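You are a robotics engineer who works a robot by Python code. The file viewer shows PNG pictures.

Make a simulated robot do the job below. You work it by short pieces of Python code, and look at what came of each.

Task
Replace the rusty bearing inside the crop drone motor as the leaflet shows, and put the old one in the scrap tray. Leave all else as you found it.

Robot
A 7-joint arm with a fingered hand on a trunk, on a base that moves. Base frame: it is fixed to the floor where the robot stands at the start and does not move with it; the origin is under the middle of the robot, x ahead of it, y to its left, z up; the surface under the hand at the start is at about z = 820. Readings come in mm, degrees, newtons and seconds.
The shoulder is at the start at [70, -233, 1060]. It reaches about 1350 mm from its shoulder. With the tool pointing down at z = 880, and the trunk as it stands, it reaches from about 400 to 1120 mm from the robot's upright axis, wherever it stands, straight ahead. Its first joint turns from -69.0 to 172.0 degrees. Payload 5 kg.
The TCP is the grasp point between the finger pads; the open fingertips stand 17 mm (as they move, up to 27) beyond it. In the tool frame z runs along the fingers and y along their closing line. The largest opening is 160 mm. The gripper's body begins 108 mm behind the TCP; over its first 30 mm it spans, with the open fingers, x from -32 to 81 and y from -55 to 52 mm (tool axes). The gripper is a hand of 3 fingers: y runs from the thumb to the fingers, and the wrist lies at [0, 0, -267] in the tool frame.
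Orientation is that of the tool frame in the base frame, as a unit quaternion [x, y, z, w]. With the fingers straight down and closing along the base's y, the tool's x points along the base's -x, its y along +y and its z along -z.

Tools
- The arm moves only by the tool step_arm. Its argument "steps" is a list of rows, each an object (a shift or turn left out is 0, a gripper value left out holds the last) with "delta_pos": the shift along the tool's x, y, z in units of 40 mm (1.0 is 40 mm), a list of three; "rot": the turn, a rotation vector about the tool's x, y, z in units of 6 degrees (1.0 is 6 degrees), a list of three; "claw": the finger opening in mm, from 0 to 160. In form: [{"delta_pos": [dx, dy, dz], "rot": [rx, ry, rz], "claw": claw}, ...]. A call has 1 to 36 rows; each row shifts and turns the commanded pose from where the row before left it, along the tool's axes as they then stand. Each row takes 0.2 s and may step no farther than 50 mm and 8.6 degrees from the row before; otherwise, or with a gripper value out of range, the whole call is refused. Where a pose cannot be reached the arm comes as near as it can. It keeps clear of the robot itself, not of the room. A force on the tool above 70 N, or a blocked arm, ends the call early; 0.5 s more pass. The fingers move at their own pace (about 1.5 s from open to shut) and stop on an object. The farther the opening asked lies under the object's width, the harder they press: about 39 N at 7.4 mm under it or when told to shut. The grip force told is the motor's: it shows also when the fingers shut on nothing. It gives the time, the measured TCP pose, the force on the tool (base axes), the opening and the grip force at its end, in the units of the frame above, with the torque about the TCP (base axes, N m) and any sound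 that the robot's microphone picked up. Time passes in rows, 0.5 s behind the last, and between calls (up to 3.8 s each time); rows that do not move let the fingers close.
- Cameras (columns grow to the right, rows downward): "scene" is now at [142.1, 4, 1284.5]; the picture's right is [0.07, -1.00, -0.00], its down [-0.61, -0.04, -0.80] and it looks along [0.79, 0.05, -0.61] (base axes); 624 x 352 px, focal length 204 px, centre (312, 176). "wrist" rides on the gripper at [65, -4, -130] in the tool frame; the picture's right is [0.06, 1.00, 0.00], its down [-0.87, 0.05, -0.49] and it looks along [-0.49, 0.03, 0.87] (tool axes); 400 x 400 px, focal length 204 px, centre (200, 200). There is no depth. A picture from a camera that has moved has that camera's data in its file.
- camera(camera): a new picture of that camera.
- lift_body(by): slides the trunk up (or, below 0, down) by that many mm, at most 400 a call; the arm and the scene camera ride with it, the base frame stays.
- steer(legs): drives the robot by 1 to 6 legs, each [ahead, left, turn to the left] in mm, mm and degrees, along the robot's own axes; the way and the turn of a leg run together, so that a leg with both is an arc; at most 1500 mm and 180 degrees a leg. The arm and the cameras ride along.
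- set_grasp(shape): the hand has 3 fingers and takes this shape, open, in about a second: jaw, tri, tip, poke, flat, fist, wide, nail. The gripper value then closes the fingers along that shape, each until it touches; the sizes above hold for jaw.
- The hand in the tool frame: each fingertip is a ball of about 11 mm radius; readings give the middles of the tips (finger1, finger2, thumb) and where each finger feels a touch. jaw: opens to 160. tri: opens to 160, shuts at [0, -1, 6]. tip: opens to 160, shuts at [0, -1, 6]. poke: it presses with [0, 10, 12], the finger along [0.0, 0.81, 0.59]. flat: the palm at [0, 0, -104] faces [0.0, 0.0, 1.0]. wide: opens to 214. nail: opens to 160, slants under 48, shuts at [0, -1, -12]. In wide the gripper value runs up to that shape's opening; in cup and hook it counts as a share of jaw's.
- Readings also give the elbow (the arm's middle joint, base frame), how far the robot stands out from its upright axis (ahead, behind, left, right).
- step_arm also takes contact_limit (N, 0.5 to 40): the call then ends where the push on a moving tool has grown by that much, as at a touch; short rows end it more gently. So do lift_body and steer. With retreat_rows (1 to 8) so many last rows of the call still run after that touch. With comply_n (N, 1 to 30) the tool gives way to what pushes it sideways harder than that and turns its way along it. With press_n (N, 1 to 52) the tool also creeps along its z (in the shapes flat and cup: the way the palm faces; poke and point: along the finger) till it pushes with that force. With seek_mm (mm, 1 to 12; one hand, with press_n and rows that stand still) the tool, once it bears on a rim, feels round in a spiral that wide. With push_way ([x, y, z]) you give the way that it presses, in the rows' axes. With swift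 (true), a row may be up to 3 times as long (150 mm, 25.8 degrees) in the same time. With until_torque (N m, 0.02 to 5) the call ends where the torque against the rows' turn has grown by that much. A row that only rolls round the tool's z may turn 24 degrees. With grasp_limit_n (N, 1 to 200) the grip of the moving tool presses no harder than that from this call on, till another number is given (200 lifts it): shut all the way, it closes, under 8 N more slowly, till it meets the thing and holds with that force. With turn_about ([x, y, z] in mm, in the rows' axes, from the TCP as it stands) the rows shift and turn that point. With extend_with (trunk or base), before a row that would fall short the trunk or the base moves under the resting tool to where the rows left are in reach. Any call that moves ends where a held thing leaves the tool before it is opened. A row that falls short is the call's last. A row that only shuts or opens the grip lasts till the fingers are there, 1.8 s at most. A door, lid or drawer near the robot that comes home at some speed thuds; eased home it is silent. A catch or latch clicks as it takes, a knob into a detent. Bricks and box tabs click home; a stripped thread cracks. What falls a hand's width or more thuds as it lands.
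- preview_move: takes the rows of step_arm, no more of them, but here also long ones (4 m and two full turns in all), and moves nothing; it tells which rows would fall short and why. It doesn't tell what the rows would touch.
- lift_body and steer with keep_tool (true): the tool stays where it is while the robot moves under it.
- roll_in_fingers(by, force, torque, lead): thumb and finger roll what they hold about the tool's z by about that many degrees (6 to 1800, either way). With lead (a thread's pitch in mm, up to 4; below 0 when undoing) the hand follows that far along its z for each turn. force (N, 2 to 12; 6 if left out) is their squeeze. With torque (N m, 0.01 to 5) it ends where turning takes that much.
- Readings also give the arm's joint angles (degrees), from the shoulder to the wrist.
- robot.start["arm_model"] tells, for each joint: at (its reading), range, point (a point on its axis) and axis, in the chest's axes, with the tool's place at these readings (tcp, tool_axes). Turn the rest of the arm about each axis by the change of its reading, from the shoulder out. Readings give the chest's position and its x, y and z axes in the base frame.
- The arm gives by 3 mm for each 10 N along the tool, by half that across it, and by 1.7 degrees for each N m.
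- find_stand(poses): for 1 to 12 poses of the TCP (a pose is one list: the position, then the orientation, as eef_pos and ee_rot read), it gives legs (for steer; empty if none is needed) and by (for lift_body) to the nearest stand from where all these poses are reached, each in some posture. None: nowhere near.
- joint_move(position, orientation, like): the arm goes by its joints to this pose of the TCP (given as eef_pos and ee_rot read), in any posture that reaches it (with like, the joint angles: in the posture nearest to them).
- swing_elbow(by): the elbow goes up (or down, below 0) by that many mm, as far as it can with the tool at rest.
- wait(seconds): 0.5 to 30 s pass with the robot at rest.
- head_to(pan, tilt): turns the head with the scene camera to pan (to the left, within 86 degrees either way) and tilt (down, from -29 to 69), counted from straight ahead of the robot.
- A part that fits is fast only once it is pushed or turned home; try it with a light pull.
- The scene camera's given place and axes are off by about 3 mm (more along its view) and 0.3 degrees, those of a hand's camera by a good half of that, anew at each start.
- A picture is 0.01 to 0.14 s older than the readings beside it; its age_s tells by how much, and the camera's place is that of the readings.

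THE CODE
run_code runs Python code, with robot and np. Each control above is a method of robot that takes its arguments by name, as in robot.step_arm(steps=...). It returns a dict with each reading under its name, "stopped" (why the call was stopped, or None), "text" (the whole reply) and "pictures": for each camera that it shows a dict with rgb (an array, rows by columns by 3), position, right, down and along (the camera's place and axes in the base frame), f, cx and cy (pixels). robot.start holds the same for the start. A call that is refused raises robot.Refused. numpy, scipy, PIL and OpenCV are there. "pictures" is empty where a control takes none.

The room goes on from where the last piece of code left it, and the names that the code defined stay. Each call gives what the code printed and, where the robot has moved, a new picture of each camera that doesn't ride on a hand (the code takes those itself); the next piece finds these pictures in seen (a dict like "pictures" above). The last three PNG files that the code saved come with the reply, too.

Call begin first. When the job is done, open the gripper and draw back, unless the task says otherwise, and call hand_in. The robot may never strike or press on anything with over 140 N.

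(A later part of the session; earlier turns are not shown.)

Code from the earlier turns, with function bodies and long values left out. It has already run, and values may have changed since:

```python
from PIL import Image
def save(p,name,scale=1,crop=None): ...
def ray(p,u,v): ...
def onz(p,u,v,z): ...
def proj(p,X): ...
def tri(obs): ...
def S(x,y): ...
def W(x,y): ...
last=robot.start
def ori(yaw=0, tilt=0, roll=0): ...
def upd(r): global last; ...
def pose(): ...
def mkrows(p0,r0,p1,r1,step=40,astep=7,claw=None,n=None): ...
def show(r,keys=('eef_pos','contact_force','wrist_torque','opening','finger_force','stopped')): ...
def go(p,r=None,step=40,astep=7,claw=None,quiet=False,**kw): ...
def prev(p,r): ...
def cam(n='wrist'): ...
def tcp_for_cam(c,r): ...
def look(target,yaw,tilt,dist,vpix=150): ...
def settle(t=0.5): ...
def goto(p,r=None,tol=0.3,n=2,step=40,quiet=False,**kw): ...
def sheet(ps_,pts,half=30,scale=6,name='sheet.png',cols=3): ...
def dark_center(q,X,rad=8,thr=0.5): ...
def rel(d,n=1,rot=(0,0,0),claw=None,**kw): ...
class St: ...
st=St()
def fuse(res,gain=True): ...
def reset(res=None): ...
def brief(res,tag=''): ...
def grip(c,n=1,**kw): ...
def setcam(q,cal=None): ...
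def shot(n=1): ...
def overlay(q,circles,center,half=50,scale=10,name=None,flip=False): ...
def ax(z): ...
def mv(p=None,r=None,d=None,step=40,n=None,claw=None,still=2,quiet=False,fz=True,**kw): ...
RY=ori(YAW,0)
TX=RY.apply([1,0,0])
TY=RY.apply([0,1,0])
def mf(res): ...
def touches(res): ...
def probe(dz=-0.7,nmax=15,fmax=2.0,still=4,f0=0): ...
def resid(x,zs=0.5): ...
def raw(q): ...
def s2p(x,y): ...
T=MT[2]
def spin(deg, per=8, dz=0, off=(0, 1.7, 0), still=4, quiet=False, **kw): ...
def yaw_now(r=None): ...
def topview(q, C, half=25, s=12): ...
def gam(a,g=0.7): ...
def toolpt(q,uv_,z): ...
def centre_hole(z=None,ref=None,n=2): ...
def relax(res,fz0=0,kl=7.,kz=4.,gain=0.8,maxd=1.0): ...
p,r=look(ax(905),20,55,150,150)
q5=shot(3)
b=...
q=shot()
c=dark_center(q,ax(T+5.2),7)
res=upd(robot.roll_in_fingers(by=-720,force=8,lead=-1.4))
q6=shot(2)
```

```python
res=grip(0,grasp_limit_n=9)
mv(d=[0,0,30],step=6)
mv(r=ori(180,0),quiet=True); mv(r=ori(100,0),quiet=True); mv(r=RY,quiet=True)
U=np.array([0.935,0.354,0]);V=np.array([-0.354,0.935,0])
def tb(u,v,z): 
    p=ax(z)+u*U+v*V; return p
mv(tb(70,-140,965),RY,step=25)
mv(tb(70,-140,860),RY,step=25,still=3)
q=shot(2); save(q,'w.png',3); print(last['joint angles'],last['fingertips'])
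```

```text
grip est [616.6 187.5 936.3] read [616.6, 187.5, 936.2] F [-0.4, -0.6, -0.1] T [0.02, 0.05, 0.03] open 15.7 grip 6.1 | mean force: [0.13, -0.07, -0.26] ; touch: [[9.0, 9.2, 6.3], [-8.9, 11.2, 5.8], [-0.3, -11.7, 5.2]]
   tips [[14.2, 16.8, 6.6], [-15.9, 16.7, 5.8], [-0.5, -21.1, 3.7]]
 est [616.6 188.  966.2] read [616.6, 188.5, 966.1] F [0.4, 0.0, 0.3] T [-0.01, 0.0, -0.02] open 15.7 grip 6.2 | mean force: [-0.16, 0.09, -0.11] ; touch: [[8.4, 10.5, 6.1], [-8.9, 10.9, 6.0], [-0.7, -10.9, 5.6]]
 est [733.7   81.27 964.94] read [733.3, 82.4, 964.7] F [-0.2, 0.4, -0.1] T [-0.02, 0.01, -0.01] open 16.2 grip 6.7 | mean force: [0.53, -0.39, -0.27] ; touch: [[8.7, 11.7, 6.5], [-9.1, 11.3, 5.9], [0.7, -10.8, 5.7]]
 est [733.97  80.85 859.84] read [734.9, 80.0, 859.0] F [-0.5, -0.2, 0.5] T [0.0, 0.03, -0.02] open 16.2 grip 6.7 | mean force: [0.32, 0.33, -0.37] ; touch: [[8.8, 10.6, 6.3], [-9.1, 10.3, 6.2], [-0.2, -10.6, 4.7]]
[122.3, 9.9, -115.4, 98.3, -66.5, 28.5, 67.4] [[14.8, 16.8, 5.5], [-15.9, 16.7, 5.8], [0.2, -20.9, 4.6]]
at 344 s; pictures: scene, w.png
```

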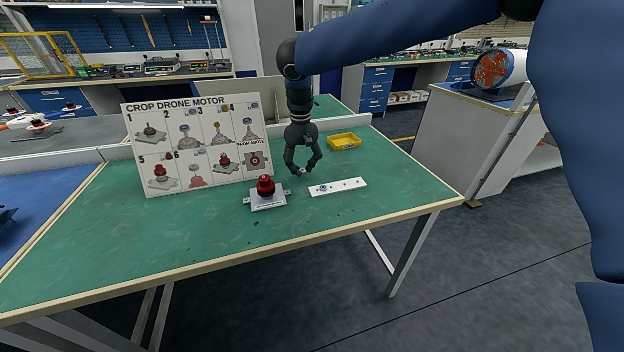

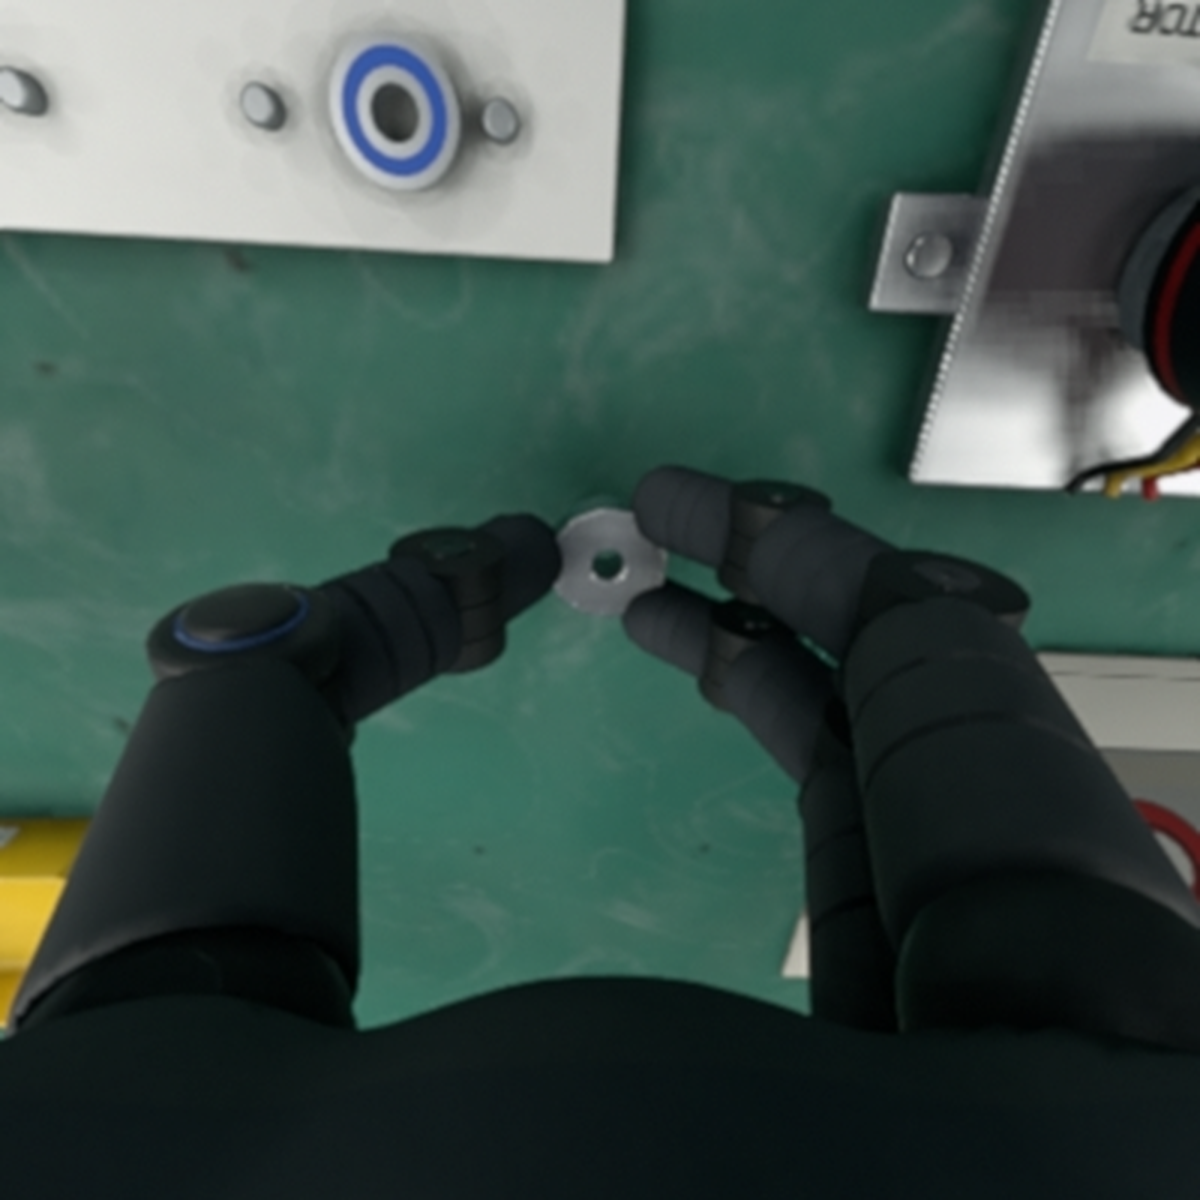

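```python
mv(tb(70,-140,846),RY,step=5,still=3)
res=probe(dz=-1.0,nmax=12,fmax=1.2,still=3)
```

```text
est [734.    81.07 845.99] read [735.3, 81.4, 845.9] F [0.5, 0.1, -0.8] T [0.02, 0.03, 0.01] open 16.2 grip 6.5 | mean force: [-0.01, 0.08, 0.04] ; touch: [[9.4, 10.3, 5.4], [-8.5, 10.5, 6.3], [0.9, -10.7, 5.5]]
[734.2  81.1 845.1] [735.3, 81.3, 845.9] [-0.01 -0.05 -0.18] [-0.02, -0.01, -0.04] 16.2 ['touch: [[8.2, 11.2, 6.0], [-8.7, 11.3, 6.0], [-0.6, -11.3, 5.1]]']
[734.4  81.1 844.1] [736.2, 80.7, 844.3] [ 0.23 -0.08  0.07] [0.04, 0.0, 0.01] 16.2 ['touch: [[9.2, 10.9, 5.9], [-9.8, 11.4, 5.9], [0.1, -10.7, 5.3]]']
[734.5  81.1 843. ] [735.7, 81.8, 842.3] [-0.02  0.17 -0.34] [-0.01, 0.0, 0.01] 16.2 ['touch: [[8.9, 10.5, 5.9], [-9.1, 10.4, 6.2], [-0.2, -11.2, 4.9]]']
[734.5  81.1 842. ] [734.5, 80.5, 841.6] [-0.11  0.2  -0.14] [-0.03, -0.03, 0.01] 16.2 ['touch: [[9.2, 10.3, 6.1], [-9.3, 9.4, 6.3], [-0.2, -11.2, 4.9]]']
[734.5  81.  841. ] [734.5, 80.5, 841.6] [ 0.29 -0.06 -0.4 ] [-0.04, 0.01, 0.0] 16.2 ['touch: [[9.4, 10.1, 6.2], [-9.0, 9.3, 5.8], [-0.3, -11.9, 4.8]]']
[734.6  81.  840.1] [735.1, 80.9, 841.0] [-0.05  0.14 -0.04] [-0.02, -0.01, -0.02] 16.2 ['touch: [[9.3, 9.7, 6.1], [-8.6, 9.6, 6.3], [0.5, -11.3, 5.1]]']
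[734.6  81.  839.1] [734.9, 81.4, 838.3] [-0.04  0.12 -0.36] [0.02, 0.0, -0.03] 16.1 ['touch: [[9.2, 11.5, 6.0], [-8.6, 10.8, 5.8], [0.4, -10.5, 4.8]]']
[734.6  81.1 838.1] [734.8, 81.6, 837.9] [0.2  0.01 2.19] [-0.02, -0.01, 0.03] 15.9 ['touch: [[9.8, 10.5, 6.4], [-10.6, 11.0, 7.4], [-0.5, -13.1, 6.7]]']
at 354 s; pictures: scene
```

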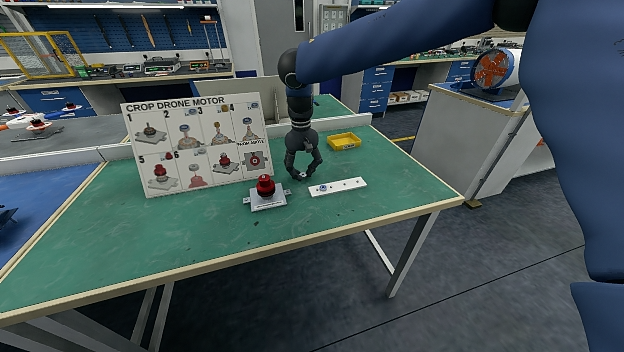

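```python
ZT=838.7
mv(d=[0,0,0.8],still=2,fz=False,quiet=True)
grip(24); grip(40)
qn=shot(2)
mv(d=[0,0,40],step=10,quiet=True)
qn2=shot(2)
mv(tb(70,-140,965),RY,quiet=True)
mv(ax(965)-2*TY,RY,quiet=True)
grip(70)
p,r=look(ax(905),20,55,150,150)
mv(p+[0,0,15],r,quiet=True); res=mv(p,r,still=4)
q7=shot(3)
b=overlay(q7,[(ax(T-5),4,'cyan'),(ax(T-17),17.3,'lime')],ax(905),half=45,scale=8,flip=True)
a=overlay(qn,[],tb(70,-140,830),half=45,scale=8)
Image.fromarray(gam(np.hstack([a,b]))).save('o.png')
```

```text
grip est [734.6   81.08 838.85] read [734.6, 81.7, 838.1] F [-0.3, 0.4, 1.2] T [0.03, 0.03, 0.0] open 24.0 grip 0.0 | mean force: [0.0, -0.03, 1.84] ; touch: [[13.9, 18.8, 19.1], [-16.5, 18.6, 18.7], -]
   tips [[14.4, 20.0, 7.5], [-14.7, 20.7, 6.7], [-0.1, -23.3, 2.9]]
grip est [734.6   81.08 838.85] read [734.8, 81.2, 837.8] F [-0.5, -0.5, 0.7] T [0.02, 0.02, 0.03] open 37.3 grip 0.0 | mean force: [0.17, -0.09, 1.66] ; touch: [-, [-18.3, 25.8, 17.6], [-7.4, -32.3, 18.0]]
   tips [[14.7, 29.3, 5.8], [-14.8, 28.3, 5.9], [-0.3, -28.9, 5.0]]
grip est [619.36 185.11 964.9 ] read [617.8, 183.7, 963.8] F [0.2, -0.6, 0.6] T [0.02, 0.03, 0.04] open 69.2 grip 0.0 | mean force: [-0.07, 0.09, 0.22]
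   tips [[14.6, 44.8, 5.8], [-14.8, 45.2, 5.6], [0.4, -47.5, 4.5]]
 est [620.51 189.14 933.42] read [621.3, 187.7, 933.0] F [0.0, 0.3, 0.3] T [0.0, 0.0, 0.03] open 69.2 grip 0.1 | mean force: [-0.02, -0.33, 0.21]
at 366 s; pictures: scene, o.png
```

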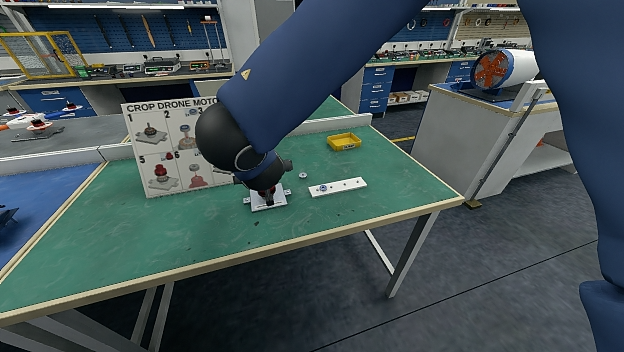

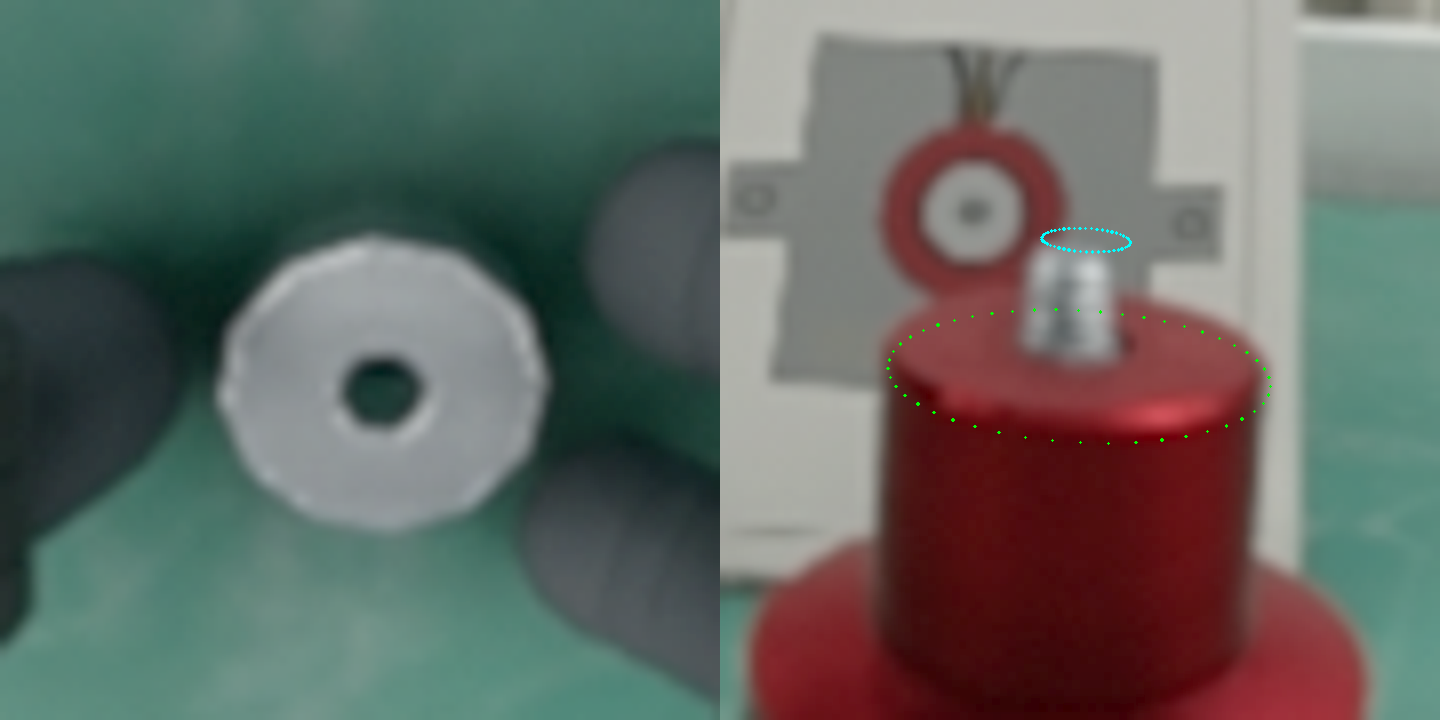

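```python
mv(d=[0,0,15],quiet=True)
mv(ax(945)-1.5*TY,RY,quiet=True)
grip(50)
mv(ax(901)-1.5*TY,RY,step=10,still=4)
qb0=shot(2)
a=overlay(qb0,[(ax(T-5),3.3,'cyan'),(ax(T-16.5),17.3,'lime')],ax(900),half=60,scale=6)
res=grip(0,grasp_limit_n=15)
res=mv(d=[0,0,0],still=5)
qb1=shot(2)
b=overlay(qb1,[(ax(T-5),3.3,'cyan'),(ax(T-16.5),17.3,'lime')],ax(900),half=60,scale=6)
Image.fromarray(gam(np.hstack([a,b]))).save('o.png')
```

```text
grip est [619.31 185.66 945.  ] read [619.6, 185.1, 944.6] F [0.0, 0.1, 0.4] T [0.01, 0.02, -0.01] open 49.8 grip 0.1 | mean force: [-0.33, 0.09, 0.08]
   tips [[15.2, 35.6, 5.7], [-14.7, 35.9, 5.9], [0.3, -36.7, 5.2]]
 est [619.36 185.77 900.92] read [620.3, 186.5, 899.7] F [-0.2, 0.5, 0.3] T [0.01, 0.03, 0.01] open 49.8 grip 0.1 | mean force: [-0.09, 0.23, -0.11]
grip est [619.36 185.77 900.92] read [620.3, 186.2, 899.5] F [0.0, -0.4, -0.3] T [-0.03, -0.01, -0.02] open 26.5 grip 10.5 | mean force: [0.11, -0.1, 0.04] ; touch: [[11.1, 16.8, 6.1], [-10.0, 16.9, 6.0], [-1.1, -14.6, 5.1]]
   tips [[14.7, 24.5, 6.7], [-14.9, 24.5, 5.6], [0.3, -23.8, 5.0]]
 est [619.36 185.77 900.92] read [620.3, 186.3, 899.5] F [0.3, -1.1, -0.3] T [-0.05, 0.0, 0.02] open 26.4 grip 10.3 | mean force: [-0.03, -0.76, -0.08] ; touch: [[10.8, 16.5, 6.4], [-10.2, 16.5, 5.6], [-1.2, -15.6, 5.0]]
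at 376 s; pictures: scene, o.png
```

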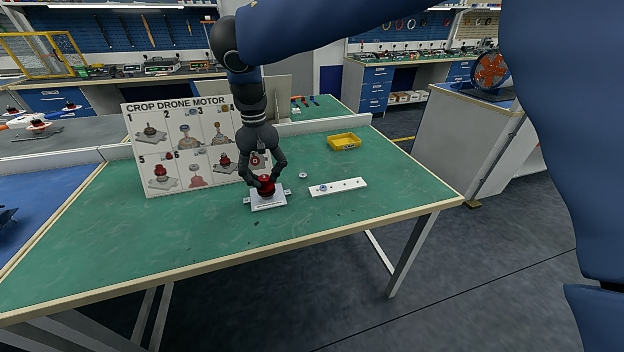

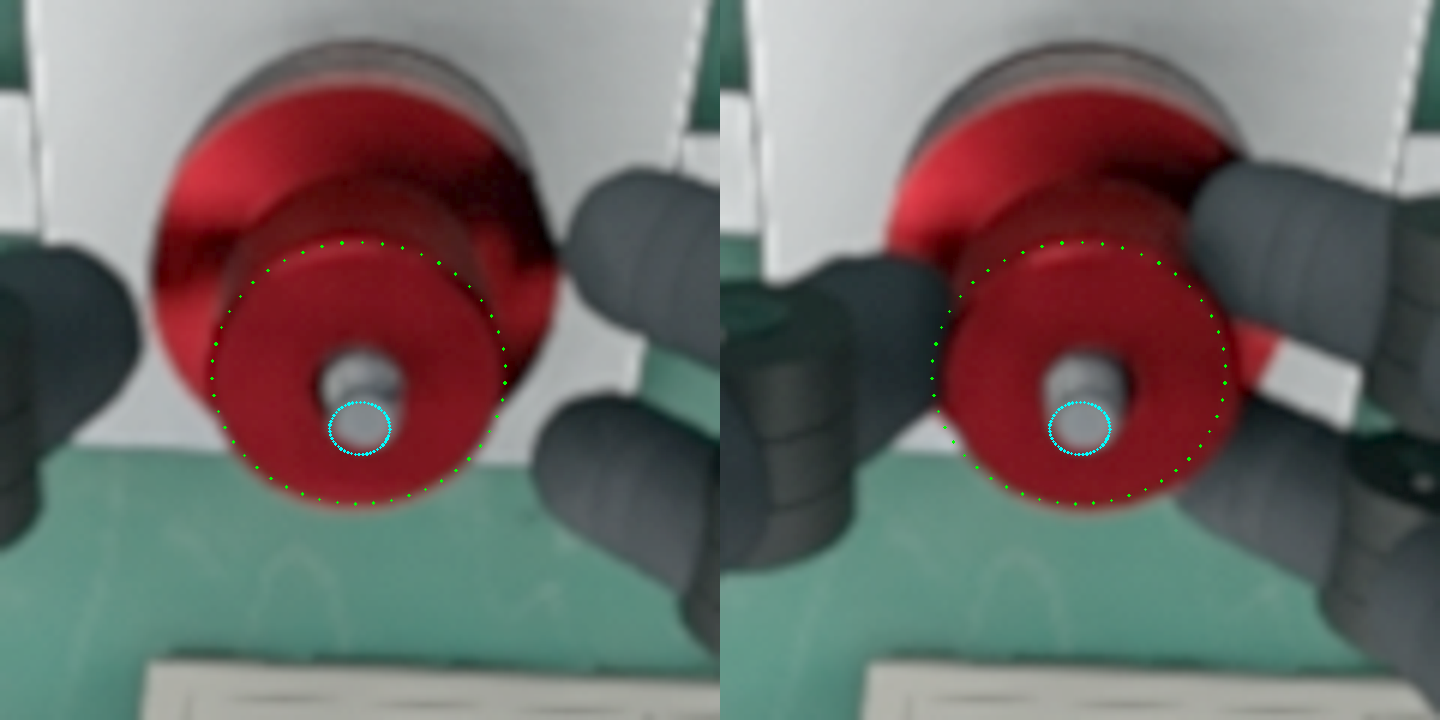

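```python
res=grip(0,n=2,grasp_limit_n=18)
mv(d=-0.3*TY,still=0,fz=False,quiet=True)
res=probe(dz=1.0,nmax=5,fmax=7,still=3)
print(res['finger_force'])
```

```text
grip est [619.36 185.77 900.92] read [620.2, 186.3, 899.6] F [0.9, -1.3, -0.2] T [0.0, -0.02, 0.0] open 25.8 grip 12.9 | mean force: [-0.01, -1.11, -0.02] ; touch: [[10.8, 17.4, 6.3], [-9.9, 17.0, 7.0], [-0.3, -14.9, 5.5]]
   tips [[14.7, 24.5, 6.7], [-14.9, 24.5, 5.6], [0.3, -23.8, 5.0]]
[619.4 185.5 901.8] [618.2, 185.4, 900.6] [ 0.03 -0.86 -0.48] [0.0, 0.0, 0.02] 25.7 ['touch: [[11.1, 16.6, 6.0], [-10.1, 17.4, 6.1], [-1.1, -15.2, 5.9]]']
[619.4 185.5 902.8] [620.0, 186.1, 902.7] [-0.27 -0.13 -0.32] [-0.01, 0.0, 0.01] 25.7 ['touch: [[10.8, 16.8, 6.0], [-10.5, 16.7, 6.7], [-1.3, -14.9, 5.1]]']
[619.4 185.6 903.8] [619.7, 186.2, 902.5] [ 0.13  0.24 -1.13] [-0.02, -0.03, -0.02] 25.7 ['touch: [[11.4, 16.4, 6.1], [-10.7, 17.4, 6.0], [-1.8, -14.8, 4.5]]']
[619.4 185.6 904.8] [618.9, 185.7, 905.0] [ 0.08 -0.31 -0.77] [0.01, 0.02, 0.02] 25.7 ['touch: [[11.3, 17.3, 6.2], [-9.3, 16.7, 6.3], [-1.0, -15.0, 5.1]]']
[619.4 185.5 905.8] [618.6, 185.2, 907.2] [-0.16  0.15 -0.89] [-0.01, 0.02, 0.01] 25.7 ['touch: [[10.8, 16.5, 6.0], [-9.5, 17.3, 5.9], [-1.2, -15.3, 4.7]]']
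13.2
at 382 s; pictures: scene
```

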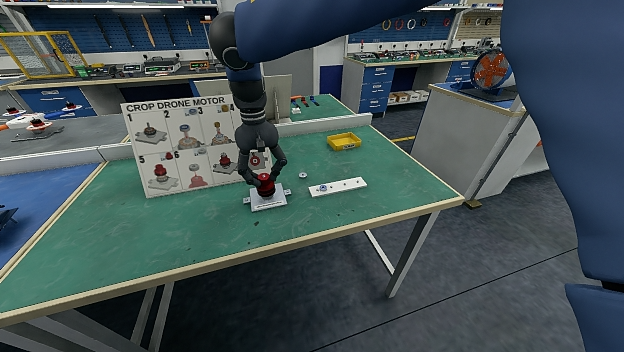

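```python
res=mv(d=[0,0,30],step=3,contact_limit=6)
if not res['stopped']:
    res=mv(d=[0,0,60],step=4,contact_limit=6)
qb2=shot(2); save(qb2,'w.png',5,(110,80,290,260))
```

```text
est [619.35 185.53 935.82] read [619.0, 185.2, 935.4] F [-0.8, 0.5, -1.8] T [0.0, -0.01, 0.04] open 25.3 grip 18.5 | mean force: [-0.2, -0.27, -0.81] ; touch: [[10.8, 17.3, 6.5], [-11.2, 17.0, 6.2], [-0.3, -15.1, 4.6]]
 est [619.38 185.51 995.79] read [620.1, 185.0, 995.1] F [-1.2, -0.6, -1.0] T [-0.01, 0.04, 0.01] open 25.3 grip 17.8 | mean force: [-0.11, -0.08, -0.81] ; touch: [[11.0, 16.1, 6.2], [-11.0, 17.3, 6.1], [-1.5, -14.8, 4.4]]
at 388 s; pictures: scene, w.png
```

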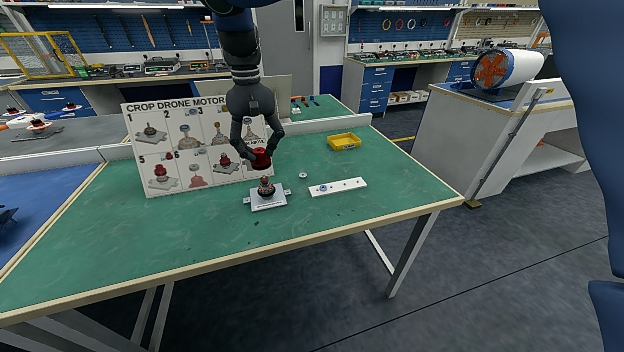

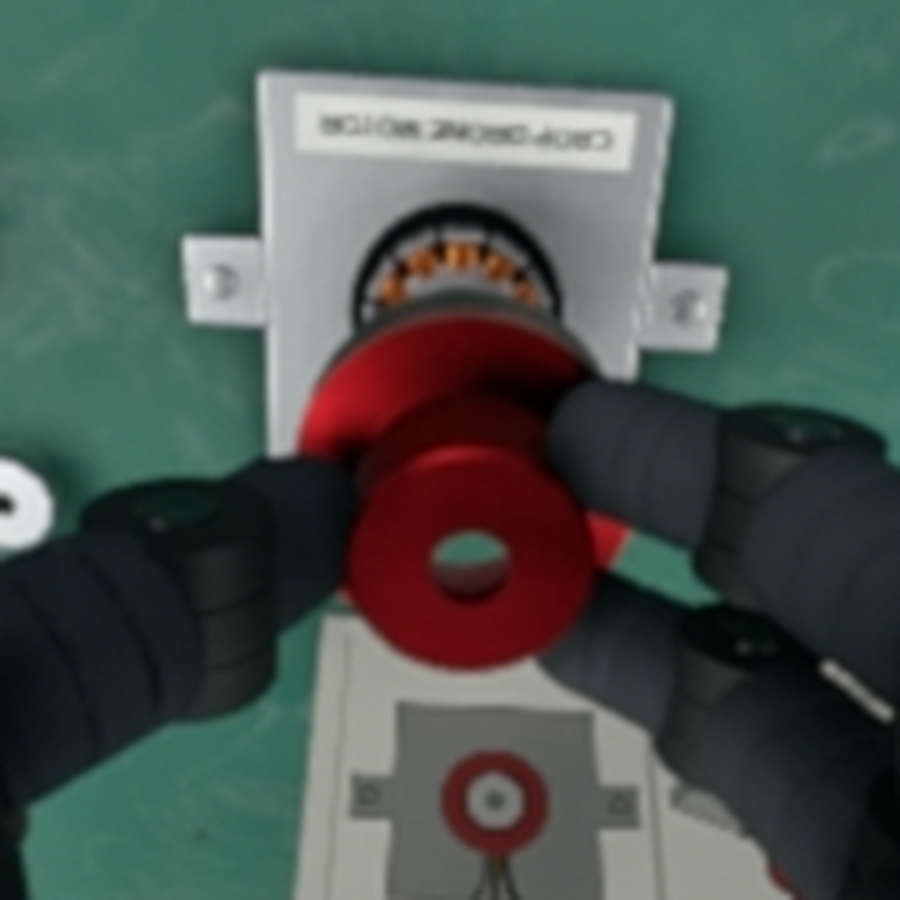

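```python
BP=tb(150,-235,0)
mv(BP+[0,0,995],RY,step=30,quiet=True)
mv(BP+[0,0,885],RY,step=20,still=3)
res=mv(d=[0,0,-8],step=2,contact_limit=3,still=3)
res=probe(dz=-1.0,nmax=14,fmax=1.8,still=3,f0=-0.8)
```

```text
est [842.27  20.49 885.03] read [842.9, 20.3, 885.4] F [-0.4, 0.3, -0.9] T [0.02, 0.02, 0.0] open 25.2 grip 17.0 | mean force: [0.05, -0.19, -1.27] ; touch: [[10.8, 16.6, 6.5], [-11.1, 17.1, 5.8], [-1.9, -14.6, 5.0]]
 est [842.28  20.48 877.16] read [842.4, 20.3, 878.7] F [0.3, 0.0, -0.2] T [-0.02, -0.03, 0.02] open 25.2 grip 17.8 | mean force: [0.32, 0.24, -0.71] ; touch: [[11.5, 17.0, 6.1], [-11.5, 16.8, 5.8], [-1.1, -14.6, 5.4]]
[842.3  20.4 876.2] [842.8, 19.5, 876.6] [-0.32  0.25 -1.05] [0.0, 0.01, 0.0] 24.7 ['touch: [[10.9, 16.4, 6.0], [-11.5, 17.1, 5.9], [-1.2, -15.0, 4.1]]']
[842.3  20.3 875.2] [842.4, 19.4, 875.8] [-0.05 -0.25 -0.94] [0.0, -0.03, 0.04] 24.4 ['touch: [[10.8, 15.9, 6.1], [-11.1, 16.2, 5.9], [-1.1, -14.8, 4.9]]']
[842.4  20.3 874.3] [843.7, 19.5, 875.1] [ 0.1   0.02 -1.22] [0.0, 0.0, 0.01] 24.4 ['touch: [[11.1, 15.2, 5.5], [-10.5, 16.1, 6.2], [-0.8, -14.8, 4.9]]']
[842.4  20.3 873.3] [842.2, 20.5, 872.8] [ 0.26  0.14 -0.67] [0.0, 0.0, 0.01] 24.4 ['touch: [[11.2, 16.5, 6.4], [-11.1, 15.5, 5.7], [-1.0, -15.2, 5.7]]']
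[842.4  20.3 872.3] [842.7, 19.9, 873.7] [-0.04 -0.13 -1.09] [0.02, 0.01, 0.0] 24.4 ['touch: [[11.7, 15.6, 5.8], [-11.2, 16.5, 5.9], [-1.3, -15.2, 5.6]]']
[842.4  20.3 871.3] [842.2, 20.5, 871.4] [-0.02  0.04 -0.94] [-0.01, -0.02, 0.02] 24.4 ['touch: [[11.3, 16.5, 6.2], [-11.2, 16.8, 6.2], [-1.4, -14.2, 4.3]]']
[842.4  20.2 870.3] [843.0, 19.4, 870.2] [ 0.07  0.07 -1.32] [0.0, 0.01, 0.01] 24.5 ['touch: [[11.1, 16.4, 5.6], [-10.9, 16.6, 5.9], [-0.8, -15.2, 5.0]]']
[842.4  20.3 869.3] [841.6, 21.1, 869.7] [ 0.24 -0.03 -0.95] [0.0, 0.02, 0.01] 24.5 ['touch: [[11.0, 16.7, 6.3], [-10.2, 16.9, 5.8], [-1.4, -15.1, 4.2]]']
[842.4  20.3 868.4] [842.3, 19.5, 869.1] [ 0.35 -0.09 -0.9 ] [0.0, 0.01, 0.04] 24.5 ['touch: [[10.0, 17.0, 5.3], [-10.8, 16.4, 5.6], [-1.2, -14.8, 5.3]]']
[842.4  20.2 867.4] [843.3, 19.9, 868.5] [-0.22 -0.04 -0.69] [-0.02, 0.02, 0.01] 24.5 ['touch: [[11.1, 17.4, 6.1], [-10.8, 17.1, 6.3], [-0.5, -14.3, 5.2]]']
[842.5  20.2 866.5] [843.0, 20.0, 868.5] [ 0.46 -0.22 -0.62] [0.03, 0.0, 0.02] 24.5 ['touch: [[11.3, 17.2, 6.7], [-11.3, 16.5, 6.3], [-1.0, -15.2, 4.6]]']
[842.5  20.2 865.6] [842.8, 19.8, 866.5] [-0.23 -0.15 -1.22] [-0.01, 0.02, 0.04] 24.5 ['touch: [[10.9, 17.3, 5.8], [-11.2, 17.1, 6.2], [-1.5, -14.9, 4.6]]']
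[842.5  20.2 864.6] [842.7, 19.9, 866.0] [ 0.11  0.22 -1.  ] [-0.01, 0.01, -0.01] 24.5 ['touch: [[10.7, 17.3, 5.5], [-11.5, 17.1, 7.0], [-0.5, -15.2, 4.9]]']
[842.5  20.2 863.7] [843.1, 19.4, 864.4] [-0.16  0.01 -0.58] [-0.01, 0.03, 0.05] 24.5 ['touch: [[11.3, 16.6, 5.7], [-10.9, 17.4, 6.0], [-1.2, -14.8, 5.0]]']
at 407 s; pictures: scene
```

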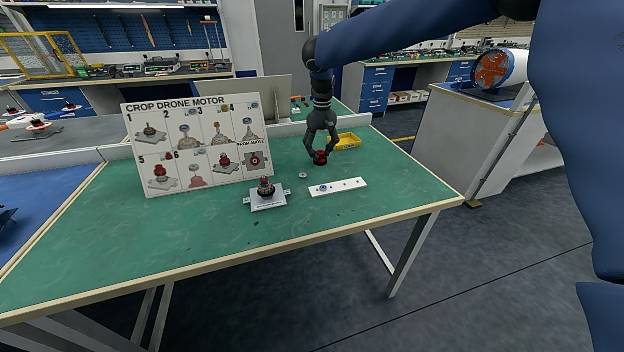

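```python
res=probe(dz=-1.0,nmax=10,fmax=1.5,still=3,f0=-0.8)
qb3=shot(2); save(qb3,'w.png',5,(110,80,290,260))
```

```text
[842.5  20.1 862.7] [843.2, 19.5, 864.2] [0.58 0.36 0.39] [0.01, -0.01, 0.03] 24.5 ['touch: [[11.0, 16.7, 5.5], [-11.1, 16.9, 5.6], [-1.2, -14.7, 4.8]]']
[842.6  20.1 861.7] [843.4, 19.9, 862.7] [1.07 0.57 2.92] [-0.04, 0.0, 0.02] 24.5 ['touch: [[11.2, 16.1, 6.0], [-11.9, 17.2, 6.3], [-1.2, -15.2, 5.8]]']
at 408 s; pictures: scene, w.png
```

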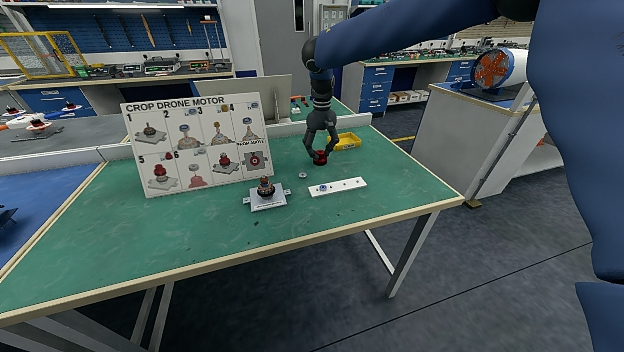

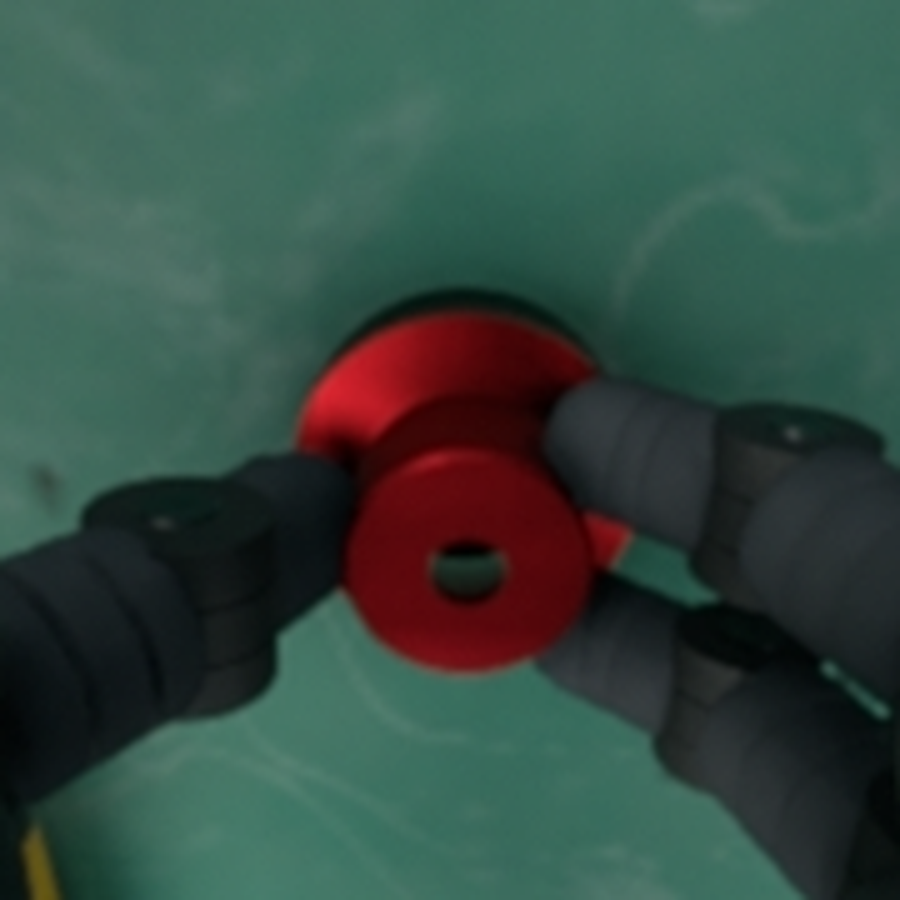

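```python
BELL_TCP=st.p.copy()+[0,0,1.2]
grip(52)
qb4=shot(2)
mv(d=[0,0,90],step=15,quiet=True)
mv(ax(965)-2*TY,RY,quiet=True)
grip(100)
p,r=look(ax(890),20,55,150,150)
mv(p+[0,0,20],r,quiet=True); res=mv(p,r,still=4)
q8=shot(4)
b=overlay(q8,[(ax(T-5),3.3,'cyan')],ax(885),half=55,scale=10,flip=True)
Image.fromarray(gam(np.array(b),0.8)).save('o.png')
mv(p+[0,0,20],r,quiet=True)
mv([617.5,188,930],ori(20,20),still=4)
q9=shot(4)
b=overlay(q9,[(ax(T-5),3.3,'cyan')],ax(885),half=45,scale=10,flip=True)
Image.fromarray(gam(np.array(b),0.8)).save('o2.png')
```

```text
grip est [842.56  20.13 861.75] read [841.9, 19.8, 862.0] F [0.2, 0.5, -0.3] T [-0.03, -0.01, 0.0] open 50.5 grip 0.0 | mean force: [0.31, 0.32, 0.76]
   tips [[14.6, 36.1, 6.1], [-15.0, 36.2, 6.7], [0.5, -37.5, 5.5]]
grip est [619.34 185.27 964.75] read [617.7, 185.8, 961.6] F [-0.9, -0.6, -0.8] T [-0.01, -0.02, -0.02] open 97.1 grip 0.1 | mean force: [-0.38, 0.02, -0.18]
   tips [[16.1, 60.7, 6.4], [-14.5, 60.1, 6.0], [-0.1, -61.8, 5.3]]
 est [620.37 189.28 918.42] read [619.3, 189.7, 918.0] F [0.8, 0.5, -0.2] T [0.03, -0.02, -0.01] open 97.2 grip 0.1 | mean force: [0.42, -0.31, -0.26]
 est [617.47 188.03 929.97] read [617.0, 188.5, 929.5] F [-0.1, 0.5, -0.2] T [-0.01, 0.01, -0.03] open 97.2 grip 0.0 | mean force: [-0.28, -0.18, 0.38]
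at 421 s; pictures: scene, o.png, o2.png
```

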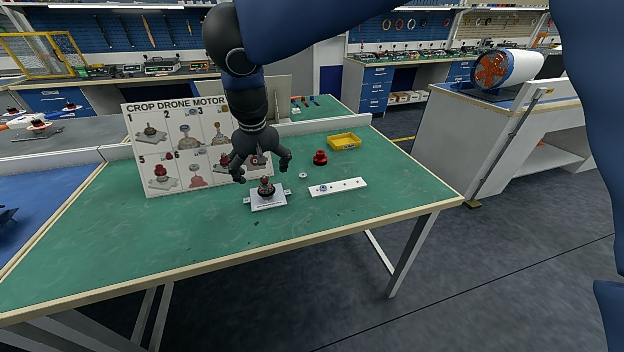

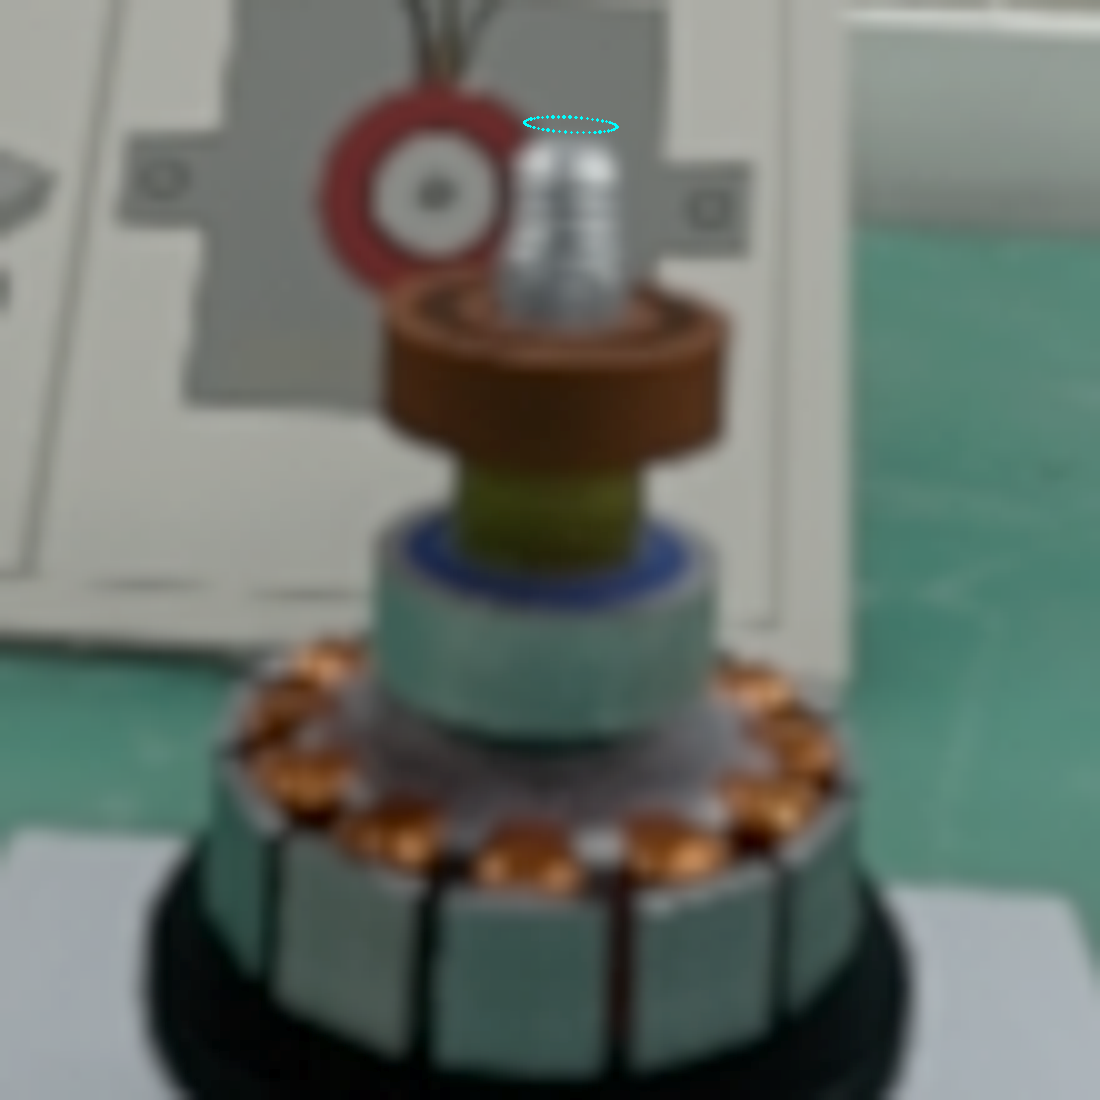

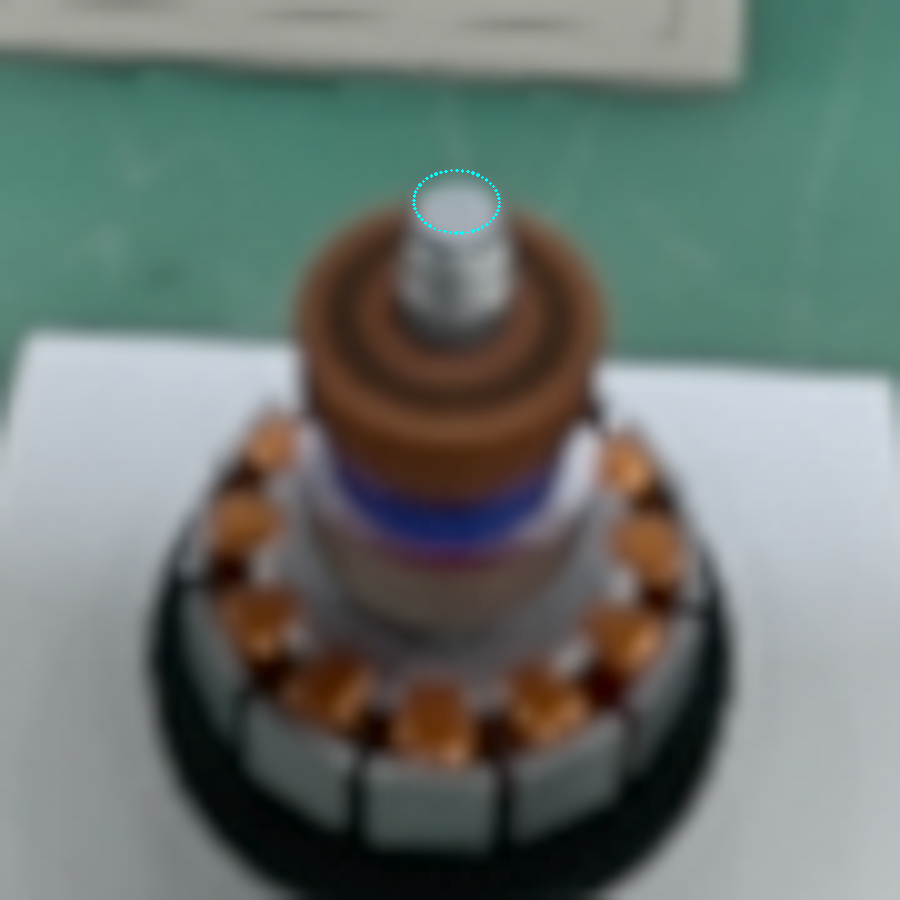

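```python
cs_=[(ax(915.3),3.3,'cyan'),(ax(903),12.2,'yellow'),(ax(895),12.2,'yellow'),(ax(885),12.2,'lime')]
a=overlay(q8,cs_,ax(895),half=35,scale=9,flip=True);b=overlay(q9,cs_,ax(895),half=35,scale=9,flip=True)
Image.fromarray(gam(np.hstack([a,b]),0.8)).save('o.png')
mv(ax(945)-1.8*TY,RY,quiet=True)
grip(40)
mv(ax(905)-1.8*TY,RY,step=8,still=4)
qr0=shot(3)
Image.fromarray(gam(np.array(overlay(qr0,cs_[:2],ax(903),half=45,scale=10)),0.8)).save('o2.png')
```

```text
grip est [619.34 185.34 944.99] read [618.8, 183.9, 944.4] F [-0.1, 0.2, 0.8] T [0.01, -0.04, 0.03] open 40.1 grip 0.0 | mean force: [-0.05, -0.2, 0.0]
   tips [[15.2, 29.4, 5.8], [-15.1, 29.3, 5.5], [0.4, -32.2, 4.2]]
 est [619.4  185.49 905.01] read [619.4, 186.3, 905.1] F [-0.9, -0.6, 0.5] T [0.01, 0.01, 0.0] open 40.5 grip 0.0 | mean force: [-0.05, 0.28, -0.31]
at 426 s; pictures: scene, o.png, o2.png
```

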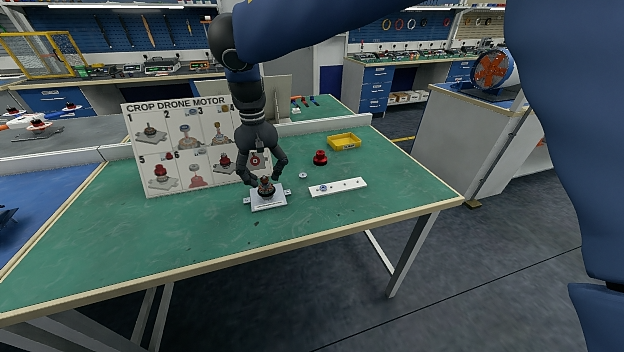

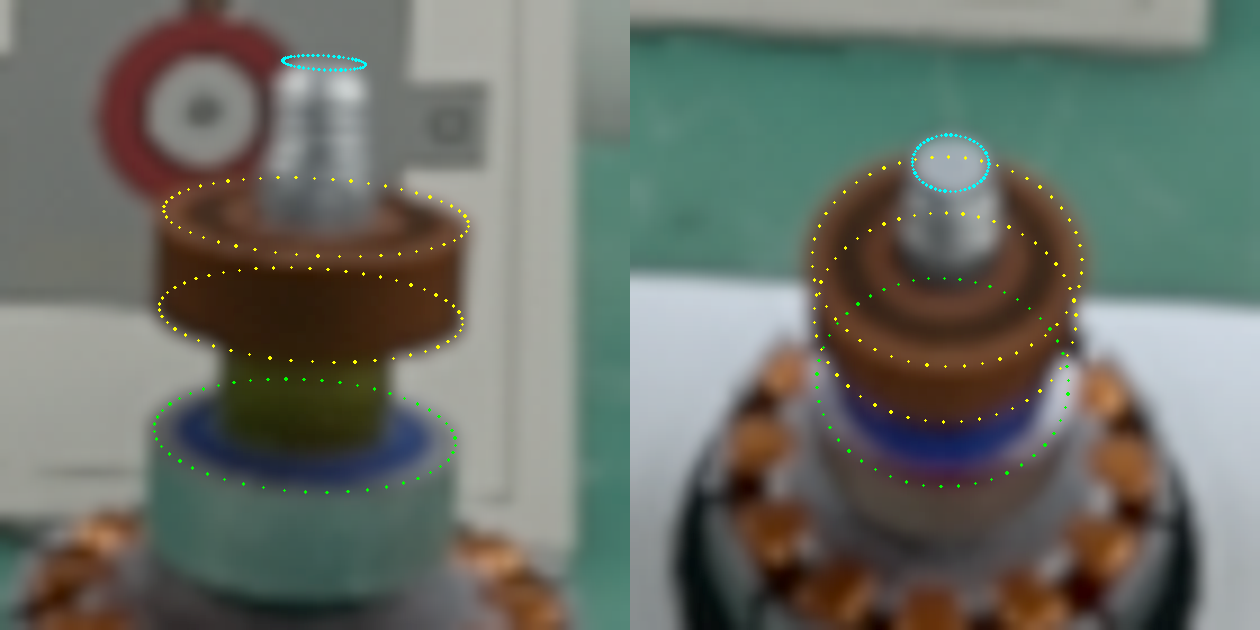

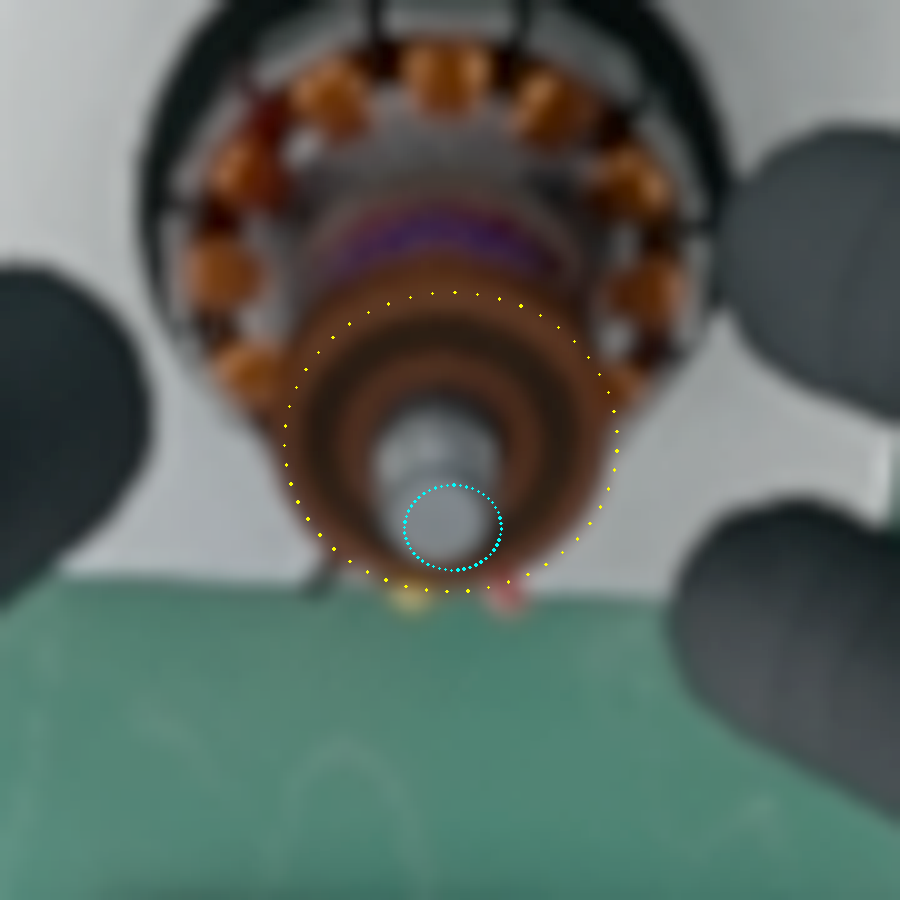

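```python
mv(d=-1.1*TY+0.2*TX,still=3,fz=False)
res=grip(0,n=2,grasp_limit_n=10)
res=mv(d=[0,0,0],still=5)
qr1=shot(3)
res=probe(dz=1.0,nmax=5,fmax=5,still=3)
qr2=shot(3)
Image.fromarray(gam(np.hstack([overlay(q,cs_[:2],ax(903),half=40,scale=8) for q in (qr1,qr2)]),0.8)).save('o2.png')
```

```text
est [619.58 184.39 905.01] read [619.9, 185.2, 905.8] F [0.5, -0.1, 0.3] T [-0.02, 0.01, 0.06] open 40.5 grip 0.1 | mean force: [0.19, 0.4, 0.43]
grip est [619.58 184.39 905.01] read [619.8, 185.1, 905.6] F [-0.8, 0.7, -0.1] T [0.01, 0.0, -0.03] open 16.8 grip 9.8 | mean force: [-0.39, -0.05, 0.12] ; touch: [[7.8, 11.1, 6.0], [-10.0, 10.4, 5.9], [-0.4, -10.8, 3.4]]
   tips [[15.0, 15.9, 6.7], [-14.6, 16.8, 5.8], [0.4, -20.3, 4.4]]
 est [619.58 184.39 905.01] read [619.8, 185.1, 905.7] F [-0.5, 0.1, 0.1] T [0.01, 0.02, -0.04] open 16.4 grip 10.2 | mean force: [-0.67, 0.05, 0.01] ; touch: [[8.2, 10.6, 6.6], [-10.4, 10.4, 5.8], [-0.7, -10.7, 4.7]]
[619.6 184.4 906. ] [619.7, 185.0, 905.8] [-0.22  1.65 -0.01] [0.01, -0.02, -0.03] 16.2 ['touch: [[8.0, 11.5, 6.1], [-10.3, 11.1, 6.7], [-0.9, -10.0, 4.4]]']
[619.6 184.4 907. ] [620.6, 184.6, 906.2] [-2.03  1.27 -0.46] [0.0, 0.03, 0.01] 16.2 ['touch: [[8.9, 11.9, 5.9], [-10.1, 11.4, 6.3], [-1.1, -9.9, 4.1]]']
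[619.7 184.4 907.9] [619.8, 184.3, 907.4] [-0.61  0.48 -0.3 ] [-0.04, -0.01, 0.03] 16.2 ['touch: [[7.9, 10.8, 5.8], [-10.1, 11.4, 6.5], [-1.7, -9.9, 3.7]]']
[619.7 184.4 909. ] [620.3, 184.7, 909.5] [-1.35  0.2  -0.97] [0.0, 0.02, 0.01] 16.2 ['touch: [[8.1, 10.9, 6.3], [-9.6, 10.6, 5.9], [-1.1, -10.4, 4.4]]']
[619.6 184.5 909.9] [618.6, 184.8, 909.5] [-0.67  0.42 -0.23] [-0.04, -0.02, -0.02] 16.2 ['touch: [[8.2, 11.5, 6.0], [-10.1, 10.2, 5.5], [-1.1, -10.0, 3.2]]']
at 435 s; pictures: scene, o2.png
```

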